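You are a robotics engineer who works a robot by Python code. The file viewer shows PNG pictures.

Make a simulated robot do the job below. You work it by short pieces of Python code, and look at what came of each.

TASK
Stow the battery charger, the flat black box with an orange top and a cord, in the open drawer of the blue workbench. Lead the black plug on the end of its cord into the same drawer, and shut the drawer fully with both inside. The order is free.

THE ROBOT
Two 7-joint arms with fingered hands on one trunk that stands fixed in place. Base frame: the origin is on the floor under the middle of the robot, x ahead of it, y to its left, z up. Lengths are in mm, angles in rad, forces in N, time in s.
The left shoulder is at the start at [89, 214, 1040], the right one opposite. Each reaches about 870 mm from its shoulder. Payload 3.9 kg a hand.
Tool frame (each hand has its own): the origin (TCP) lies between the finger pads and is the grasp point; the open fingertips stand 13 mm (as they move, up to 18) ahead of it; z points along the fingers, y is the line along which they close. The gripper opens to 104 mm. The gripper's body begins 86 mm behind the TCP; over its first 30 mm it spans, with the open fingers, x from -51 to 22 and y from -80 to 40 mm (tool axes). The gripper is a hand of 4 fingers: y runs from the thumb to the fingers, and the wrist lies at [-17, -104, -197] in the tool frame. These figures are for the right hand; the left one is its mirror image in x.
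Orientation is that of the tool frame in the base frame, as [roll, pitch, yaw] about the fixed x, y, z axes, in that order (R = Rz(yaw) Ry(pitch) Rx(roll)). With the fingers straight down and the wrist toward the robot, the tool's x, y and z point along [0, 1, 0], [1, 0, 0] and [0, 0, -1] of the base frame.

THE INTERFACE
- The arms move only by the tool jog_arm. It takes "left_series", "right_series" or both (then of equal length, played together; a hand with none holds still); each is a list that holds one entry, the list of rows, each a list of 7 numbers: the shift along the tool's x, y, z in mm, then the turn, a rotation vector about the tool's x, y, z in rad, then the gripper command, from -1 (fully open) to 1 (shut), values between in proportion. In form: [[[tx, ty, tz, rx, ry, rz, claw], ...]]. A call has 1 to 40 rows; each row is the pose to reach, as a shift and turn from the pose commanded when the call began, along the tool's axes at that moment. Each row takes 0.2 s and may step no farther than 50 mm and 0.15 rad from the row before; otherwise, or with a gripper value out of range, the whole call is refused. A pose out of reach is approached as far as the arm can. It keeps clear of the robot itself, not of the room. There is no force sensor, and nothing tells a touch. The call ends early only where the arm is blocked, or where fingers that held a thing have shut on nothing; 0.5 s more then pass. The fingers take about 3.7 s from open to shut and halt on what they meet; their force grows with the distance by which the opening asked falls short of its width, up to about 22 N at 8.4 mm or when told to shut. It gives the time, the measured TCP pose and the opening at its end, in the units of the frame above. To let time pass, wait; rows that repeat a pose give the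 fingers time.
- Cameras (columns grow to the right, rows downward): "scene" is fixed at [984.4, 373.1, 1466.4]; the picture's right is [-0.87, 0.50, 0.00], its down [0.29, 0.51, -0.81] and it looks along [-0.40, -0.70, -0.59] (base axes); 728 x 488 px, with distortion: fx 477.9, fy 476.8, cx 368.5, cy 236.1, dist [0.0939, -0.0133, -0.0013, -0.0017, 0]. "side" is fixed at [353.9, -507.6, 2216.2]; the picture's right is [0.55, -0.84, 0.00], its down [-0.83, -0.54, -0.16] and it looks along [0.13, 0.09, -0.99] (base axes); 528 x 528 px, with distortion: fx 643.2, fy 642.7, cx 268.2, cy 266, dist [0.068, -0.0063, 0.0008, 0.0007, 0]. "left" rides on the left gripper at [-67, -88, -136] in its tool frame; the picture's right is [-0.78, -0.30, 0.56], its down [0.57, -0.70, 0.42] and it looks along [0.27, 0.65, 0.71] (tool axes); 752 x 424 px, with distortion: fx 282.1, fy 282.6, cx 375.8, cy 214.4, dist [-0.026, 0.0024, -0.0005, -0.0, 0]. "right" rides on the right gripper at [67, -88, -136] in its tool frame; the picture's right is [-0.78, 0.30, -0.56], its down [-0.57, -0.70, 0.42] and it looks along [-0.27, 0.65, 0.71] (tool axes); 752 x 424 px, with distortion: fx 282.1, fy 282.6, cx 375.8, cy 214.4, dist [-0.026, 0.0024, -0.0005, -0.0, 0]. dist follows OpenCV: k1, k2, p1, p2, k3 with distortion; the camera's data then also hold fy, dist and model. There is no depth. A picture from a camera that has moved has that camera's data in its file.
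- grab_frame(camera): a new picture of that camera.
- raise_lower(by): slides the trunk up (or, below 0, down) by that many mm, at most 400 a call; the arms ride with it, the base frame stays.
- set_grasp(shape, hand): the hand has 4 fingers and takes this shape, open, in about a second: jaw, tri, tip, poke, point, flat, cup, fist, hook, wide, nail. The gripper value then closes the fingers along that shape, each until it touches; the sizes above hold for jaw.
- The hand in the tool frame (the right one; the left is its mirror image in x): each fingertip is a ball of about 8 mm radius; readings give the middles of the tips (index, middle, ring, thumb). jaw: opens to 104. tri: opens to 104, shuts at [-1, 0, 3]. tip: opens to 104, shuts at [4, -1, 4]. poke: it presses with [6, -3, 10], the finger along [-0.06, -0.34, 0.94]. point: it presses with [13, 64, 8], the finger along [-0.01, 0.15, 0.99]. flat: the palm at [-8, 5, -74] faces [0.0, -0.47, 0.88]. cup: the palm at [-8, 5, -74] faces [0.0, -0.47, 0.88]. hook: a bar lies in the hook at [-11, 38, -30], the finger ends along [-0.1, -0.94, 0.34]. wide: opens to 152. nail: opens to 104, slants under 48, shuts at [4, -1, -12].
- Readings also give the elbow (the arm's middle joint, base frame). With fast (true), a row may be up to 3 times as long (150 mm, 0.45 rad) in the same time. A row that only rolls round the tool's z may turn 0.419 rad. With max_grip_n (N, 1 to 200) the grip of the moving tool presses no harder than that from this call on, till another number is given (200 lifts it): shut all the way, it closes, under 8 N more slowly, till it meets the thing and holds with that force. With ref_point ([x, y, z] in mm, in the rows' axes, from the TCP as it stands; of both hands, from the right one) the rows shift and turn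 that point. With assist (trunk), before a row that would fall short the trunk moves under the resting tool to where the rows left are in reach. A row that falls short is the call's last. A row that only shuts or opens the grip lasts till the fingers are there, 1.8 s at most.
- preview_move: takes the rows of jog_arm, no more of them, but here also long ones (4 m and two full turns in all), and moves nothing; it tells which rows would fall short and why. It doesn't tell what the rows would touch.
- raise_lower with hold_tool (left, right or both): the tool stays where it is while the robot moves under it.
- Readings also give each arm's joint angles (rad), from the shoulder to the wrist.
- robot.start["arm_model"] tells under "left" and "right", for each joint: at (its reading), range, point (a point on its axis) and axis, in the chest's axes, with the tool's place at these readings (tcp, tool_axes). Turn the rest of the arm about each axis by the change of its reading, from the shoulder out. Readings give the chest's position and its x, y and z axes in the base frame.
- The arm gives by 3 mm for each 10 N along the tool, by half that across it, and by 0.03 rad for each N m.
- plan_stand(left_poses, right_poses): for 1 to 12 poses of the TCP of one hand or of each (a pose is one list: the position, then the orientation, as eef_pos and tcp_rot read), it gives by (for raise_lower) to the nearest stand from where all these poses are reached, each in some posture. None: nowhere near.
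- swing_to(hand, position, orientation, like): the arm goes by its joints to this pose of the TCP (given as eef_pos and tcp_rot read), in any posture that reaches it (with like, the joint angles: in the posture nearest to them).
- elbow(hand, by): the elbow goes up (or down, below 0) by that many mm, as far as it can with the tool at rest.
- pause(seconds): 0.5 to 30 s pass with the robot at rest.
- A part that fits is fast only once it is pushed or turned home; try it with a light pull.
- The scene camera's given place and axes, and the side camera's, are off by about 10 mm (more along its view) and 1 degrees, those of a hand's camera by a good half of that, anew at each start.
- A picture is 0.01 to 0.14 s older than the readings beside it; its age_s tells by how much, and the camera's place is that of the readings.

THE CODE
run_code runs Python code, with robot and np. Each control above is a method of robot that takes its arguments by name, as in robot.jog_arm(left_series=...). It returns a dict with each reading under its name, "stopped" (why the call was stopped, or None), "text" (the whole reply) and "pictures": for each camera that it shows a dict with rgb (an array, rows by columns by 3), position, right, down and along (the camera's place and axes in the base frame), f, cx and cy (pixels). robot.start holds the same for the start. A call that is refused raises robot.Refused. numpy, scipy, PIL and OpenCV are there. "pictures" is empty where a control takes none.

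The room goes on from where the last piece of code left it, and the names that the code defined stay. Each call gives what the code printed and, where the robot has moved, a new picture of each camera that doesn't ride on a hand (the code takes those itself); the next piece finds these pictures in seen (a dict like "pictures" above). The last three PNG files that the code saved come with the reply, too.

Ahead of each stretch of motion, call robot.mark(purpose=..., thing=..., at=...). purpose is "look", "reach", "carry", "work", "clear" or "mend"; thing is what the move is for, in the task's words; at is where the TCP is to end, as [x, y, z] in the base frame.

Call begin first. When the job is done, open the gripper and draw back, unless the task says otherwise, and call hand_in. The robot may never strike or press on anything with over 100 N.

Request:
begin()

```text
The code runs in /workdir/runs/start0.
t: 0.0
left_eef_pos: [599.5, -45.7, 1146.1]
left_tcp_rot: [-3.14, 0.002, 1.571]
left_finger_gap: 103.9
left_shape: jaw
left_fingertips: [[-12.2, 58.5, 3.1], [12.0, 59.4, 3.8], [35.5, 60.0, -0.5], [0.3, -60.1, 0.6]]
left_joint angles: [2.012, 0.602, -1.042, 0.976, -1.817, 1.681, -2.361]
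left_elbow: [341.1, 230.3, 1184.9]
right_eef_pos: [409.0, -409.8, 1076.0]
right_tcp_rot: [3.141, 0.0, 1.569]
right_finger_gap: 104.1
right_shape: jaw
right_fingertips: [[12.5, 59.6, 3.3], [-10.9, 59.8, 4.2], [-35.3, 58.9, 0.5], [-0.2, -60.1, 1.0]]
right_joint angles: [0.897, 2.56, -0.798, 1.89, -0.705, 1.054, 2.955]
right_elbow: [-31.3, -412.4, 1205.5]
trunk travel left (down, up): [-465.0, 475.0]
chest position: [1.3, 0.3, 1011.5]
chest axes: [[1.0, 0.0, -0.0001], [0.0, 1.0, 0.0001], [0.0001, -0.0001, 1.0]]
at 0 s; pictures: scene, side
```

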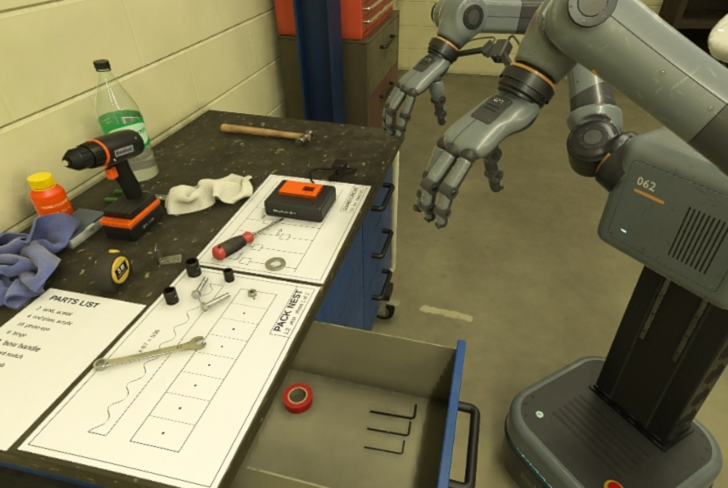

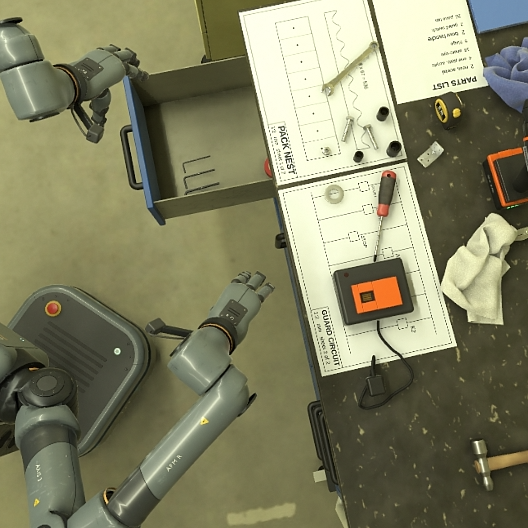

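```python
import numpy as np, cv2, json
from PIL import Image
print(robot.start.keys())
print(robot.start['text'] if 'text' in robot.start else '')
print(json.dumps(robot.start['arm_model'], default=lambda o: np.array(o).tolist()))
P={}
for c in ['scene','side','left','right']:
    r=robot.grab_frame(camera=c)
    p=r['pictures'][c]; P[c]=p
    print(c,{k:(v if k!='rgb' else v.shape) for k,v in p.items()})
def up(img,name,s=2,box=None):
    if box: img=img[box[1]:box[3],box[0]:box[2]]
    Image.fromarray(img).resize((int(img.shape[1]*s),int(img.shape[0]*s)),Image.BICUBIC).save(name)
up(P['scene']['rgb'],'a.png',2)
up(P['side']['rgb'],'b.png',2.5)
up(np.vstack([P['left']['rgb'],P['right']['rgb']]),'c.png',1.5)
```

```text
dict_keys(['stopped', 'text', 't', 'left_eef_pos', 'left_tcp_rot', 'left_finger_gap', 'left_shape', 'left_fingertips', 'left_joint angles', 'left_elbow', 'right_eef_pos', 'right_tcp_rot', 'right_finger_gap', 'right_shape', 'right_fingertips', 'right_joint angles', 'right_elbow', 'trunk travel left (down, up)', 'chest position', 'chest axes', 'pictures', 'arm_model'])
t: 0.0
left_eef_pos: [599.5, -45.7, 1146.1]
left_tcp_rot: [-3.14, 0.002, 1.571]
left_finger_gap: 103.9
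left_shape: jaw
left_fingertips: [[-12.2, 58.5, 3.1], [12.0, 59.4, 3.8], [35.5, 60.0, -0.5], [0.3, -60.1, 0.6]]
left_joint angles: [2.012, 0.602, -1.042, 0.976, -1.817, 1.681, -2.361]
left_elbow: [341.1, 230.3, 1184.9]
right_eef_pos: [409.0, -409.8, 1076.0]
right_tcp_rot: [3.141, 0.0, 1.569]
right_finger_gap: 104.1
right_shape: jaw
right_fingertips: [[12.5, 59.6, 3.3], [-10.9, 59.8, 4.2], [-35.3, 58.9, 0.5], [-0.2, -60.1, 1.0]]
right_joint angles: [0.897, 2.56, -0.798, 1.89, -0.705, 1.054, 2.955]
right_elbow: [-31.3, -412.4, 1205.5]
trunk travel left (down, up): [-465.0, 475.0]
chest position: [1.3, 0.3, 1011.5]
chest axes: [[1.0, 0.0, -0.0001], [0.0, 1.0, 0.0001], [0.0001, -0.0001, 1.0]]
{"left": {"at": [2.01184, 0.60214, -1.04196, 0.97581, -1.81689, 1.68145, -2.36161], "range": [[-1.15192, 2.96706], [-0.40143, 2.56563], [-2.56563, 2.56563], [0.03491, 2.51327], [-2.86234, 2.86234], [-2.00713, 2.00713], [-3.00197, 3.00197]], "point": [[69.9, 153.7, 0.1], [88.4, 214.5, 28.1], [163.3, 228.8, 69.5], [338.6, 233.5, 174.9], [413.9, 177.3, 237.8], [494.7, -28.4, 330.8], [527.8, -28.4, 286.9]], "axis": [[0.0, -0.9554, -0.2954], [-0.427, -0.2671, 0.8639], [-0.8633, -0.164, -0.4774], [0.5045, -0.2485, -0.8269], [-0.4979, 0.6987, -0.5137], [0.5613, 0.7112, 0.4232], [-0.602, 0.0, 0.7985]], "slides": [false, false, false, false, false, false, false], "tcp": [599.2, -45.2, 134.3], "tool_axes": [[-0.0003, 1.0, -0.0002], [1.0, 0.0003, 0.0002], [0.0002, -0.0002, -1.0]]}, "right": {"at": [0.8971, 2.56005, -0.79796, 1.89037, -0.70546, 1.054, 2.95484], "range": [[-1.15192, 2.96706], [-0.40143, 2.56563], [-2.56563, 2.56563], [0.03491, 2.51327], [-2.86234, 2.86234], [-2.00713, 2.00713], [-3.00197, 3.00197]], "point": [[69.9, -153.4, 0.1], [85.9, -220.6, 7.5], [42.8, -274.4, 60.2], [-32.0, -411.1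, 192.8], [68.9, -449.8, 226.0], [305.1, -426.8, 260.5], [338.2, -426.8, 216.6]], "axis": [[0.0, -0.9553, 0.2957], [-0.6237, -0.2311, -0.7467], [-0.4971, -0.62, 0.6071], [0.0254, 0.6889, 0.7244], [0.9796, -0.1617, 0.1193], [0.1486, 0.9826, 0.1113], [0.6016, -0.0005, -0.7988]], "slides": [false, false, false, false, false, false, false], "tcp": [409.5, -410.1, 63.9], "tool_axes": [[0.0004, 1.0, -0.0004], [1.0, -0.0004, -0.0003], [-0.0003, -0.0004, -1.0]]}}
scene {'position': array([ 984.4,  373.1, 1466.4]), 'right': array([-0.8675,  0.4974,  0.    ]), 'down': array([ 0.2916,  0.5086, -0.8101]), 'along': array([-0.403 , -0.7028, -0.5862]), 'f': 477.9, 'cx': 368.5, 'cy': 236.1, 'fy': 476.8, 'dist': array([ 0.0939, -0.0133, -0.0013, -0.0017,  0.    ]), 'model': 'radial', 'age_s': 0.12, 'rgb': (488, 728, 3)}
side {'position': array([ 353.9, -507.6, 2216.2]), 'right': array([ 0.5488, -0.8359,  0.    ]), 'down': array([-0.8252, -0.5418, -0.16  ]), 'along': array([ 0.1338,  0.0878, -0.9871]), 'f': 643.2, 'cx': 268.2, 'cy': 266.0, 'fy': 642.7, 'dist': array([ 0.068 , -0.0063,  0.0008,  0.0007,  0.    ]), 'model': 'radial', 'age_s': 0.103, 'rgb': (528, 528, 3)}
left {'position': array([ 511.6, -111.9, 1282.6]), 'right': array([-0.2963, -0.7748, -0.5585]), 'down': array([-0.7011,  0.5736, -0.4237]), 'along': array([ 0.6486,  0.266 , -0.7131]), 'f': 282.1, 'cx': 375.8, 'cy': 214.4, 'fy': 282.6, 'dist': array([-0.026 ,  0.0024, -0.0005, -0.    ,  0.    ]), 'model': 'radial', 'age_s': 0.121, 'rgb': (424, 752, 3)}
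right {'position': array([ 322.4, -342.1, 1213.3]), 'right': array([ 0.2961, -0.776 ,  0.557 ]), 'down': array([-0.7025, -0.572 , -0.4236]), 'along': array([ 0.6473, -0.2658, -0.7145]), 'f': 282.1, 'cx': 375.8, 'cy': 214.4, 'fy': 282.6, 'dist': array([-0.026 ,  0.0024, -0.0005, -0.    ,  0.    ]), 'model': 'radial', 'age_s': 0.093, 'rgb': (424, 752, 3)}
at 0 s; pictures: a.png, b.png, c.png
```

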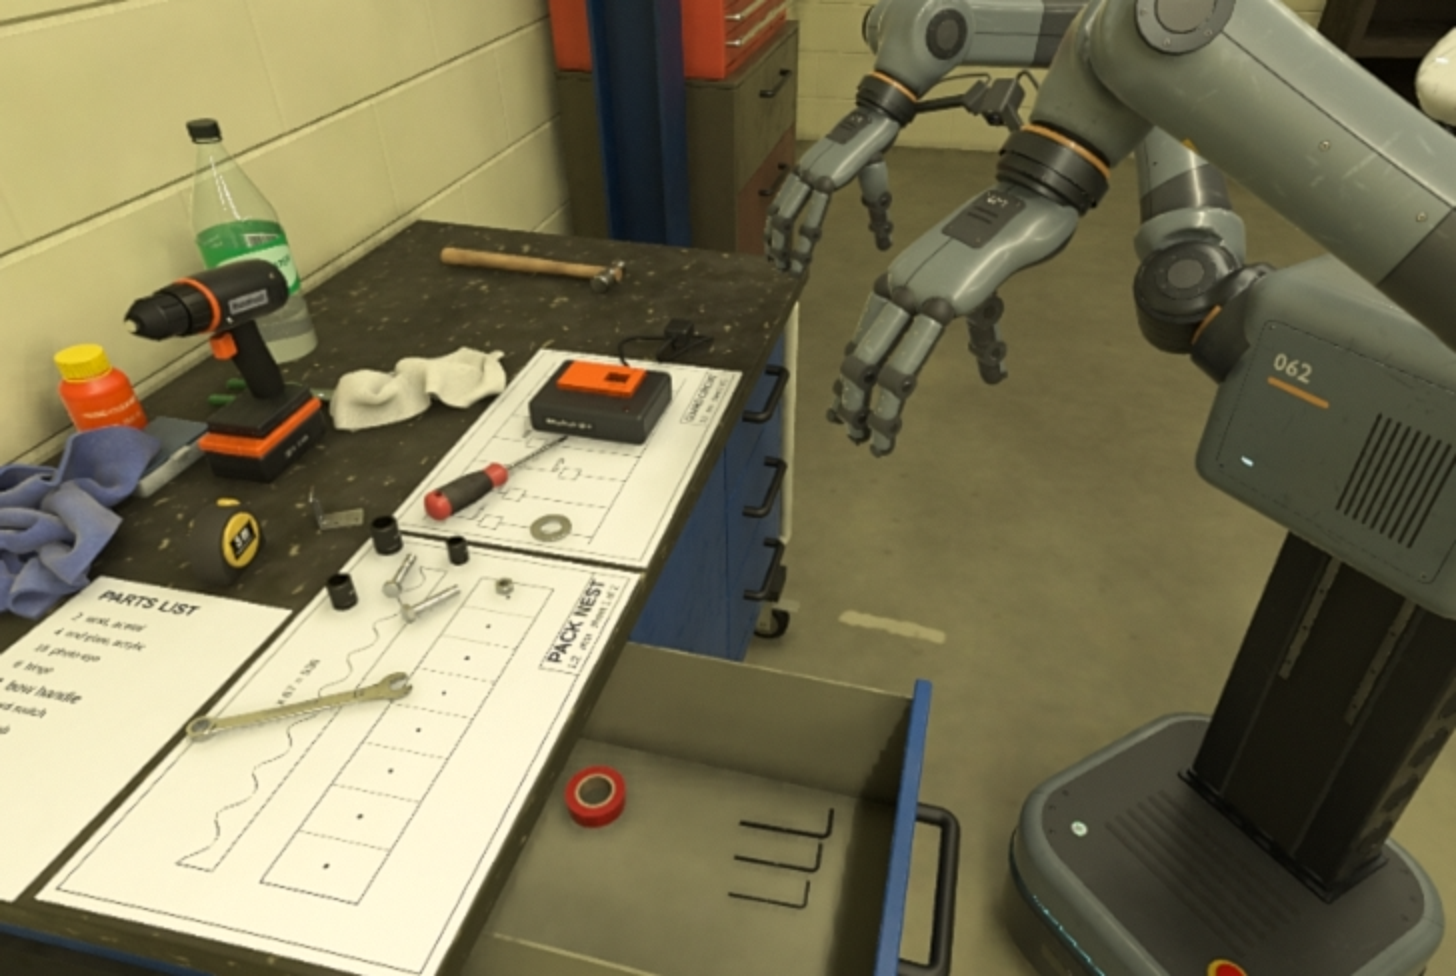

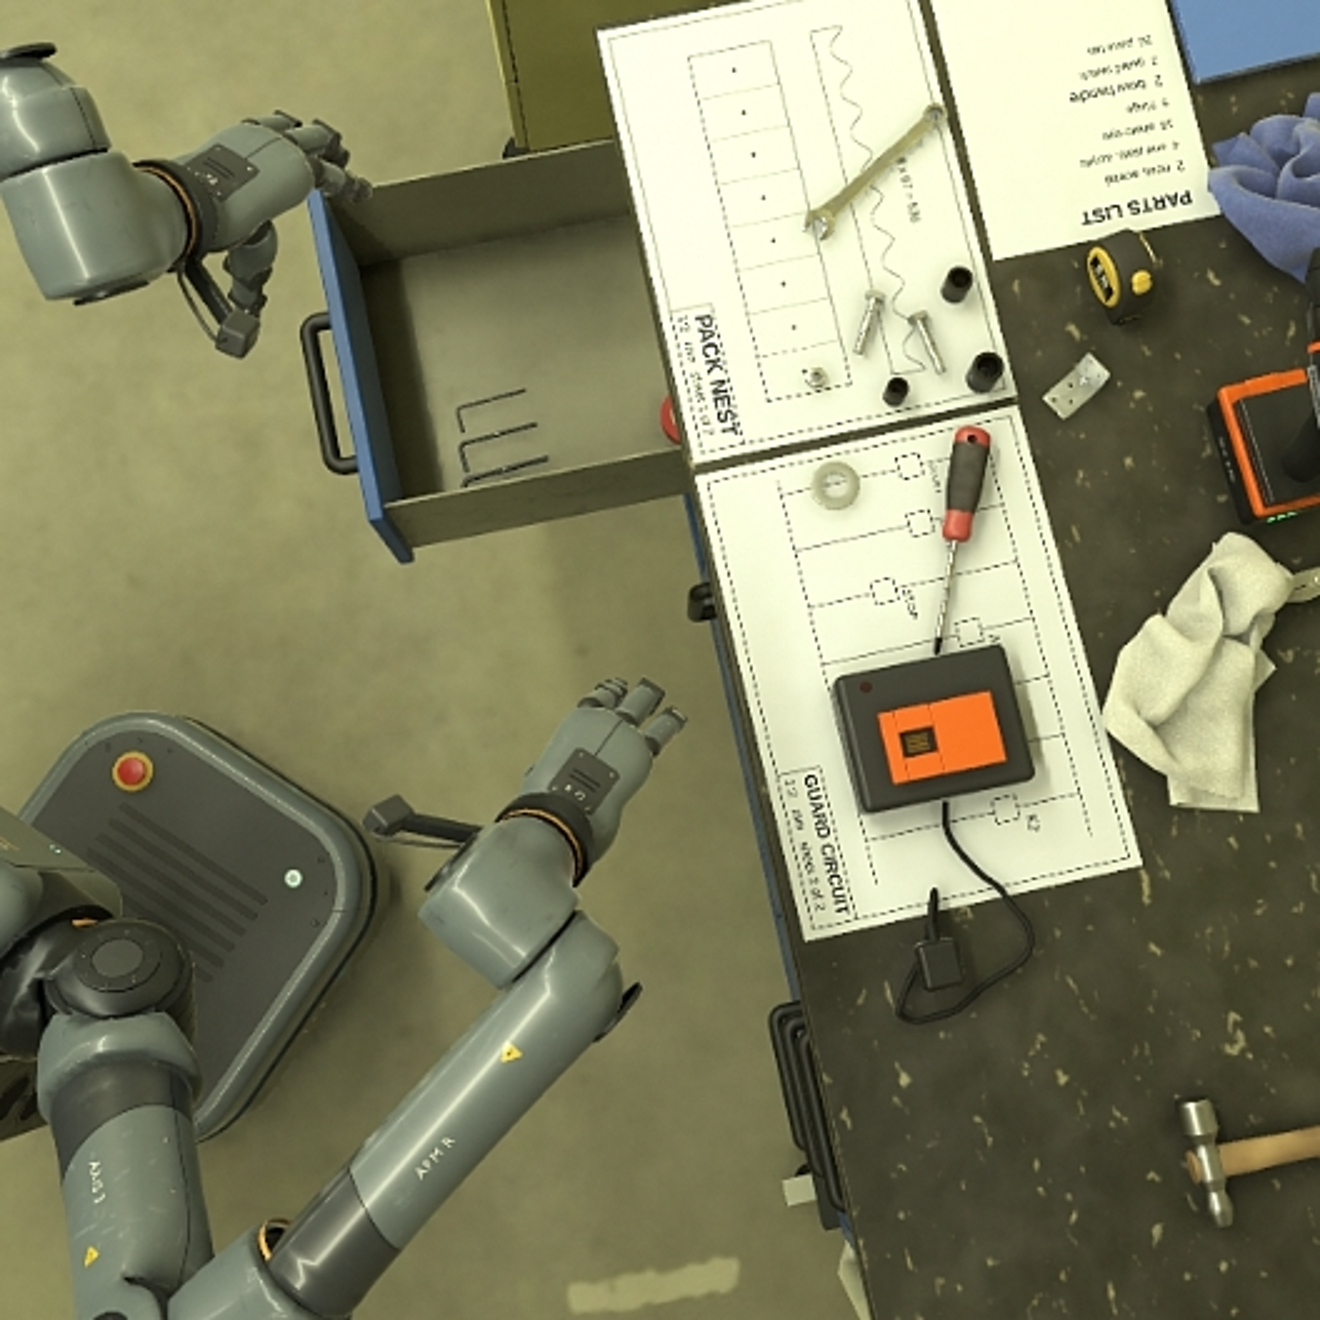

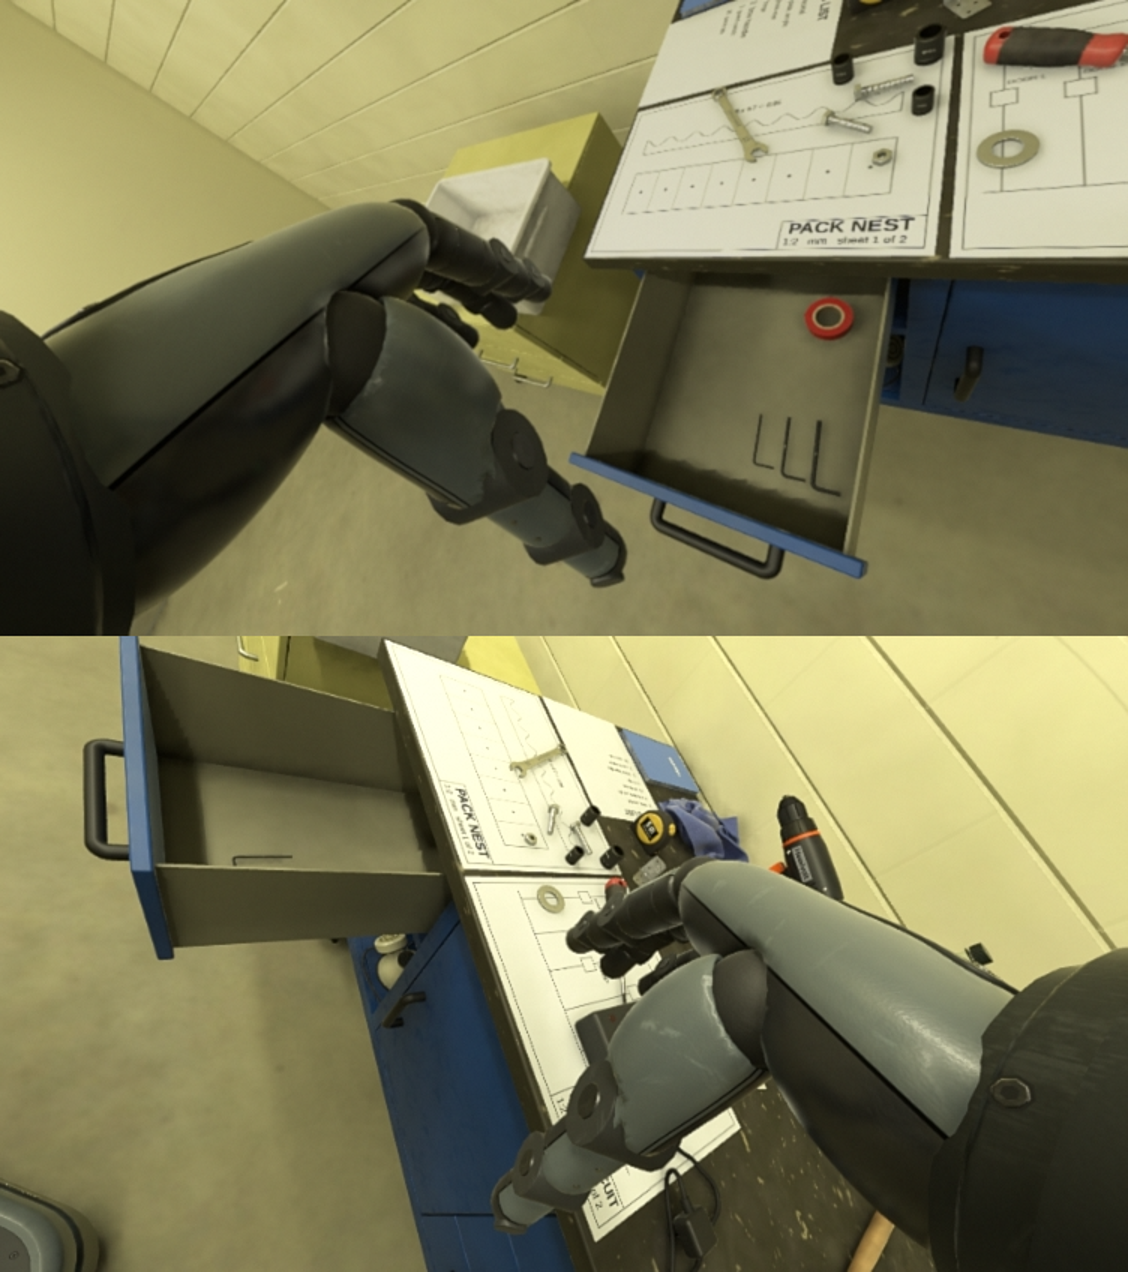

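```python
from PIL import ImageDraw
def crop(img,name,box,s=4,grid=20):
    im=Image.fromarray(img[box[1]:box[3],box[0]:box[2]]).resize((int((box[2]-box[0])*s),int((box[3]-box[1])*s)),Image.BICUBIC)
    d=ImageDraw.Draw(im)
    if grid:
        for x in range((box[0]//grid+1)*grid,box[2],grid):
            X=(x-box[0]+.5)*s; d.line([(X,0),(X,8)],fill=(255,0,255)); d.text((X+2,8),str(x),fill=(255,0,255))
        for y in range((box[1]//grid+1)*grid,box[3],grid):
            Y=(y-box[1]+.5)*s; d.line([(0,Y),(8,Y)],fill=(255,0,255)); d.text((10,Y-4),str(y),fill=(255,0,255))
    im.save(name)
def gam(img,g=0.6): return (255*(img/255.)**g).astype(np.uint8)
crop(gam(P['side']['rgb']),'a.png',(300,240,470,430),7)
crop(gam(P['scene']['rgb']),'b.png',(240,140,400,250),8)
crop(gam(P['right']['rgb']),'c.png',(340,230,540,424),6)
```

```text
at 0 s; pictures: a.png, b.png, c.png
```

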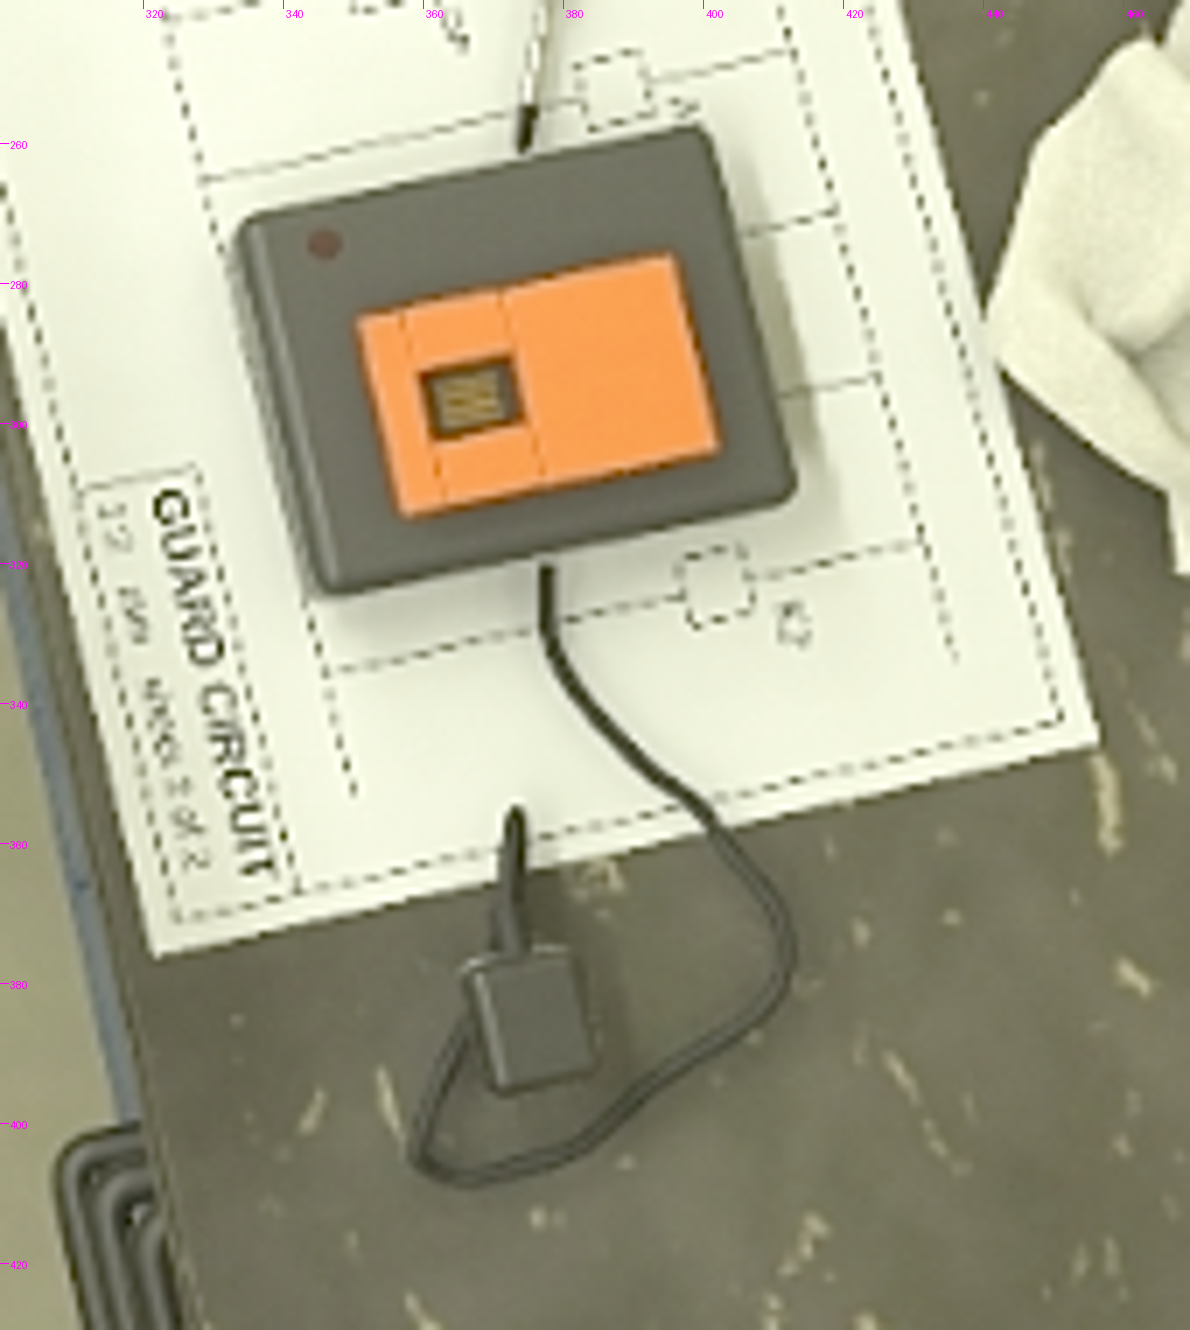

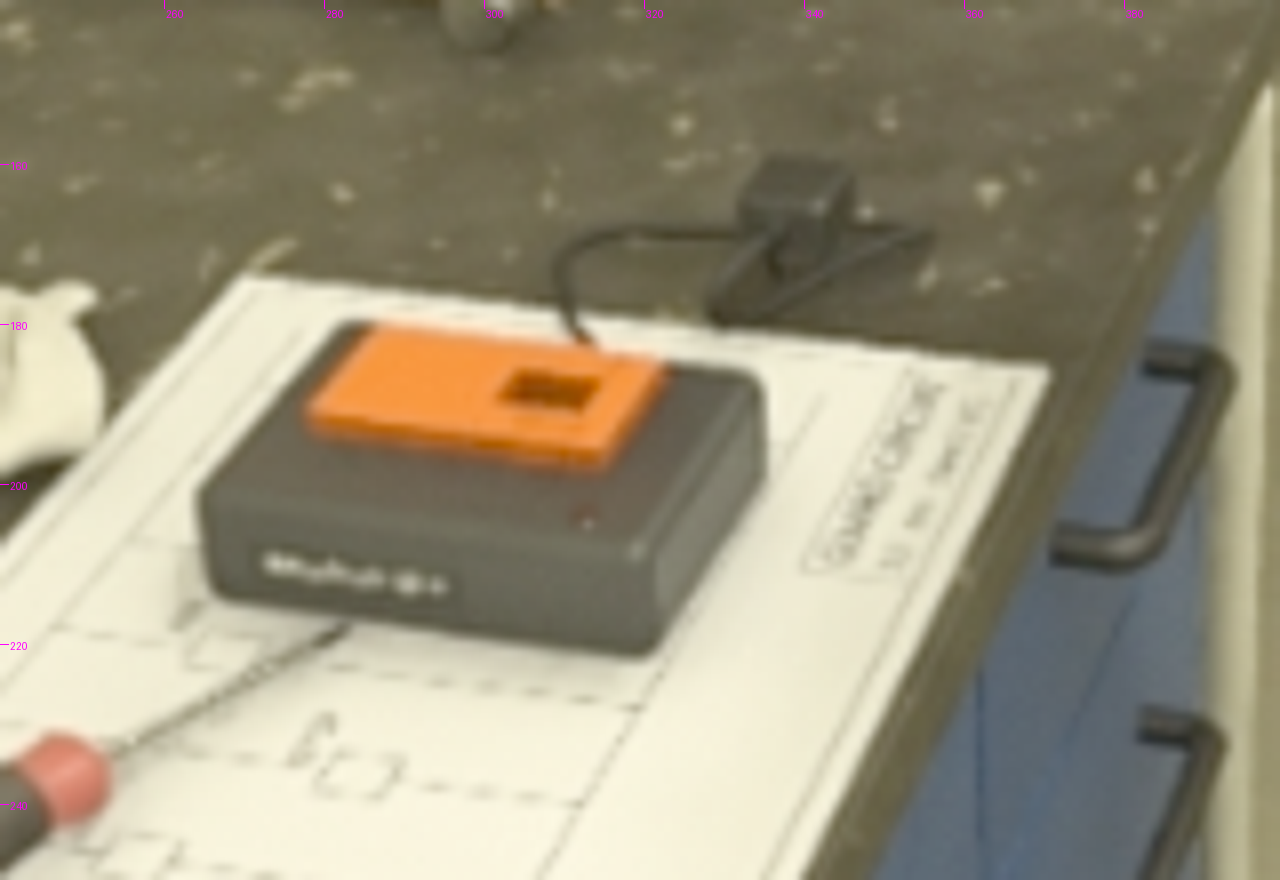

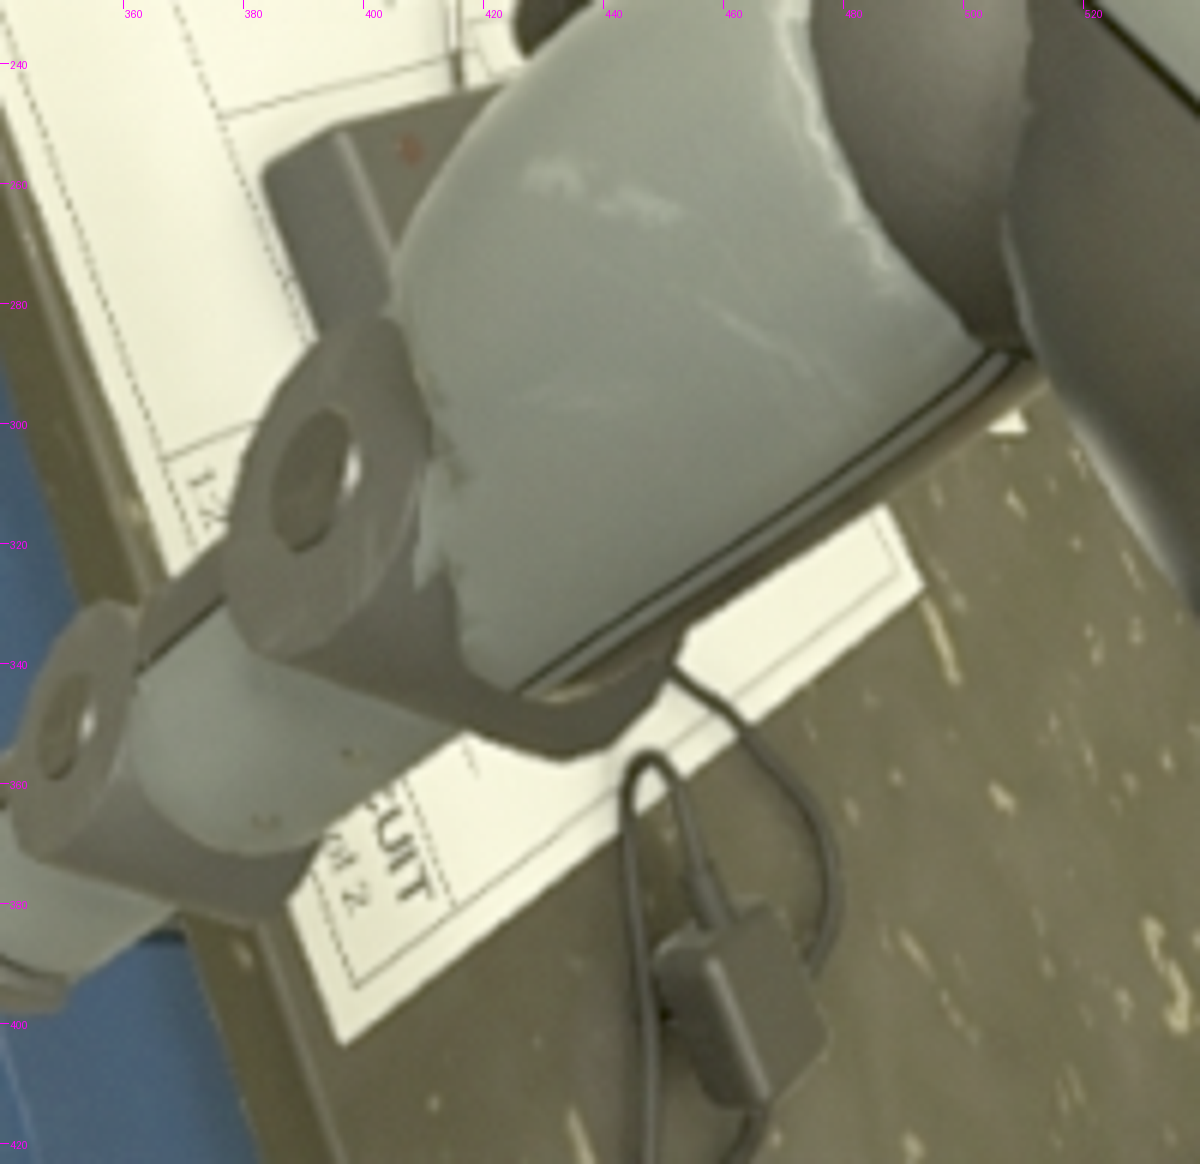

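```python
crop(gam(P['side']['rgb']),'a.png',(100,0,420,250),4.5)
crop(gam(P['scene']['rgb']),'b.png',(180,240,500,488),4.5)
crop(gam(P['left']['rgb']),'c.png',(360,0,752,410),3.5)
```

```text
at 0 s; pictures: a.png, b.png, c.png
```

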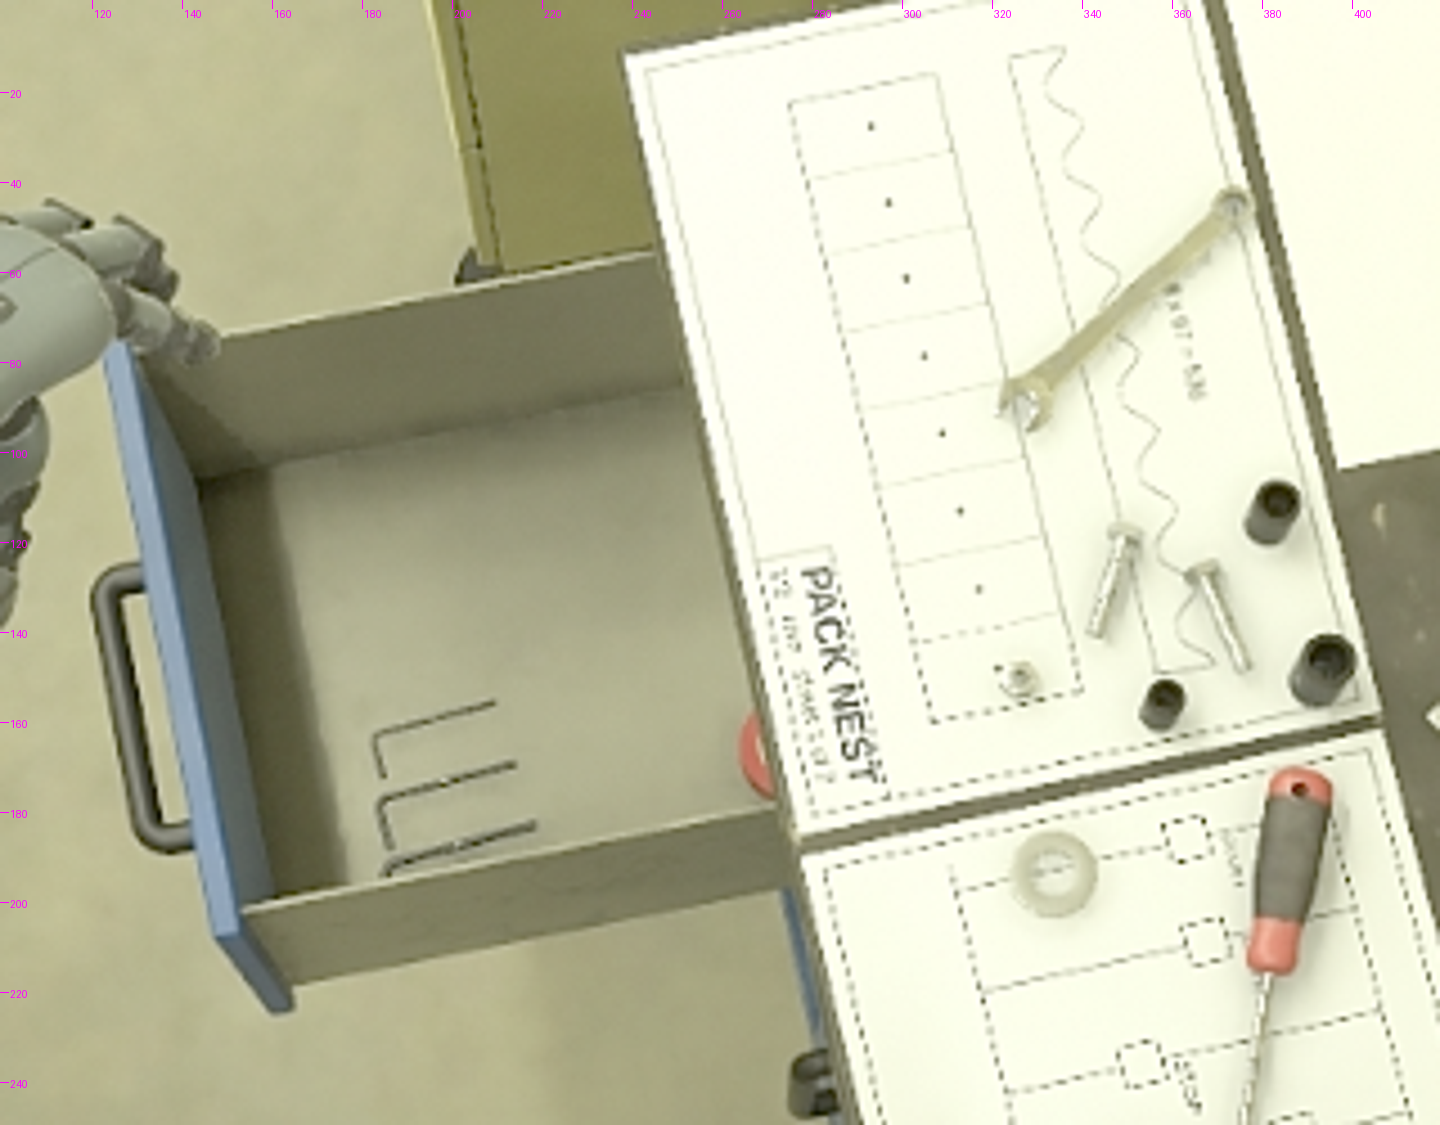

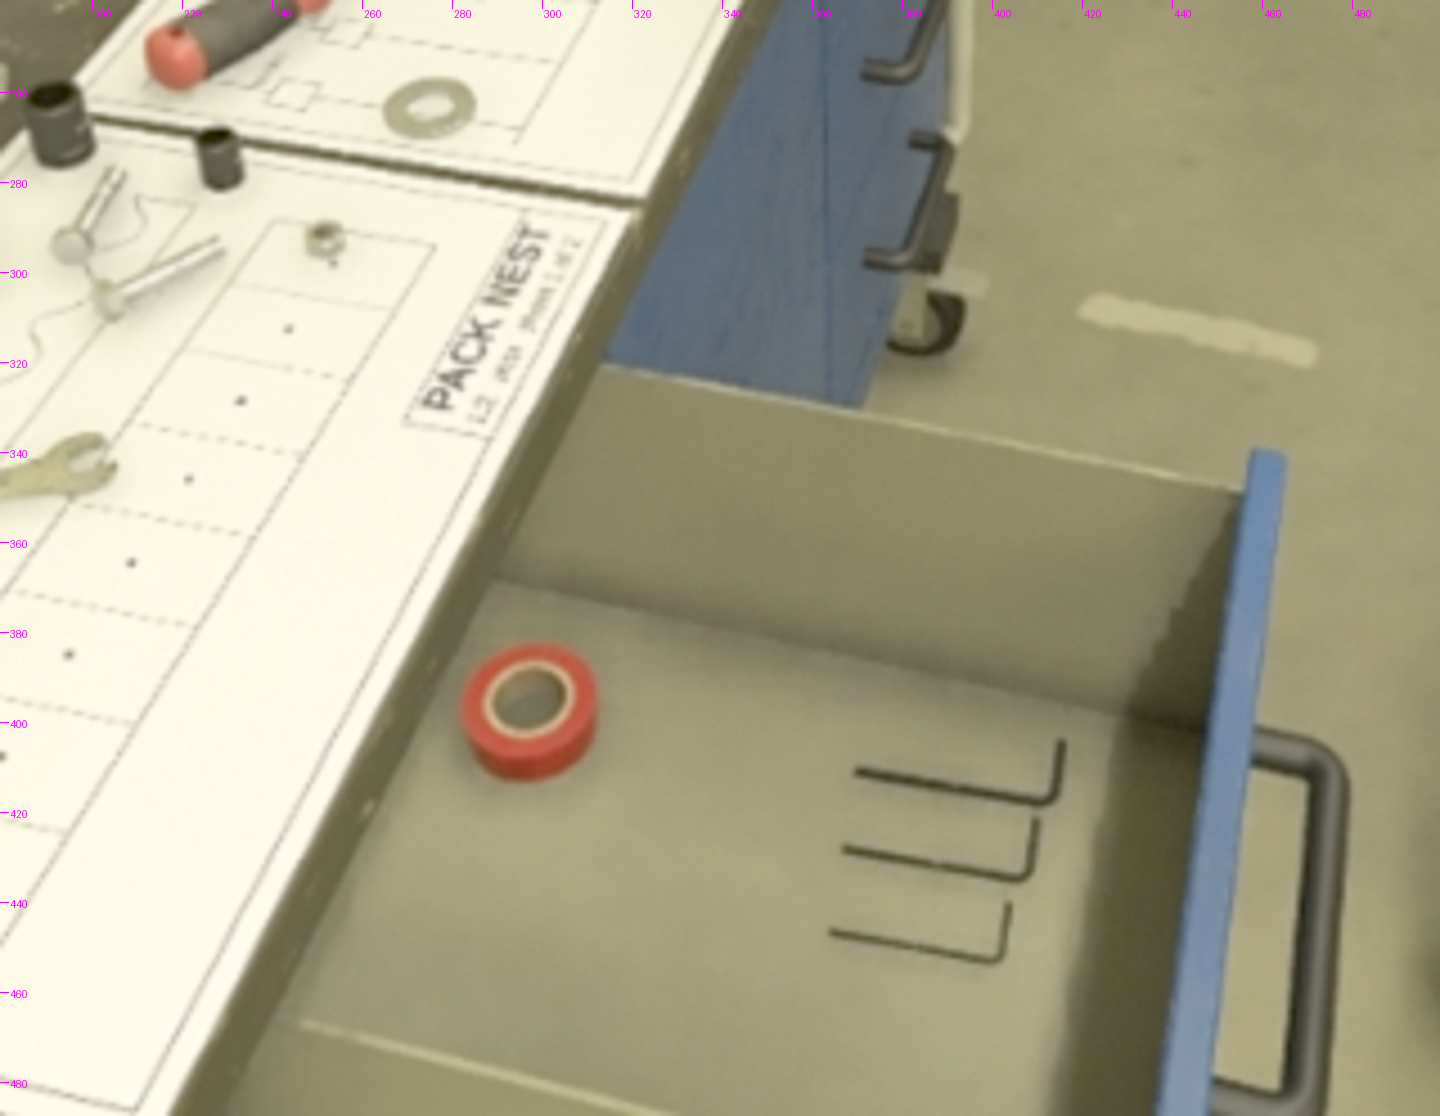

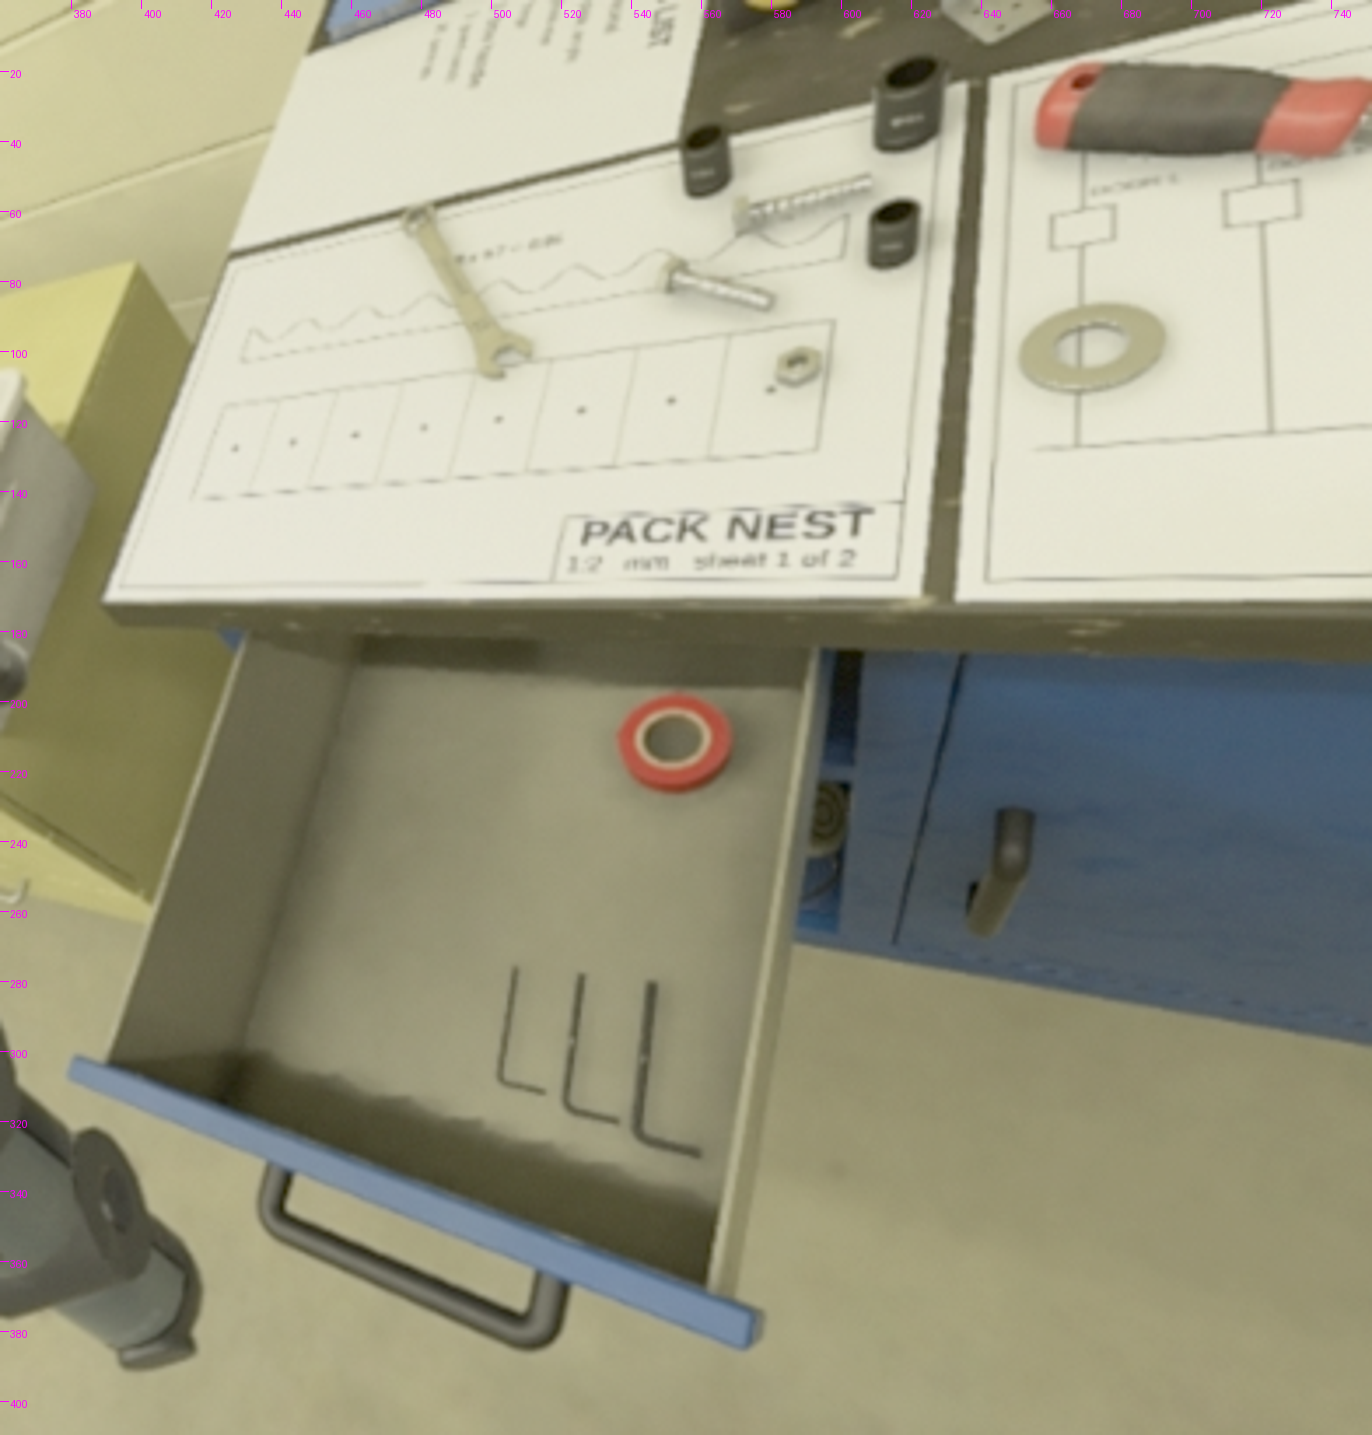

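```python
crop(gam(P['right']['rgb']),'a.png',(40,0,440,260),3.6)
crop(gam(P['scene']['rgb']),'b.png',(0,240,320,488),4.5)
```

```text
at 0 s; pictures: a.png, b.png
```

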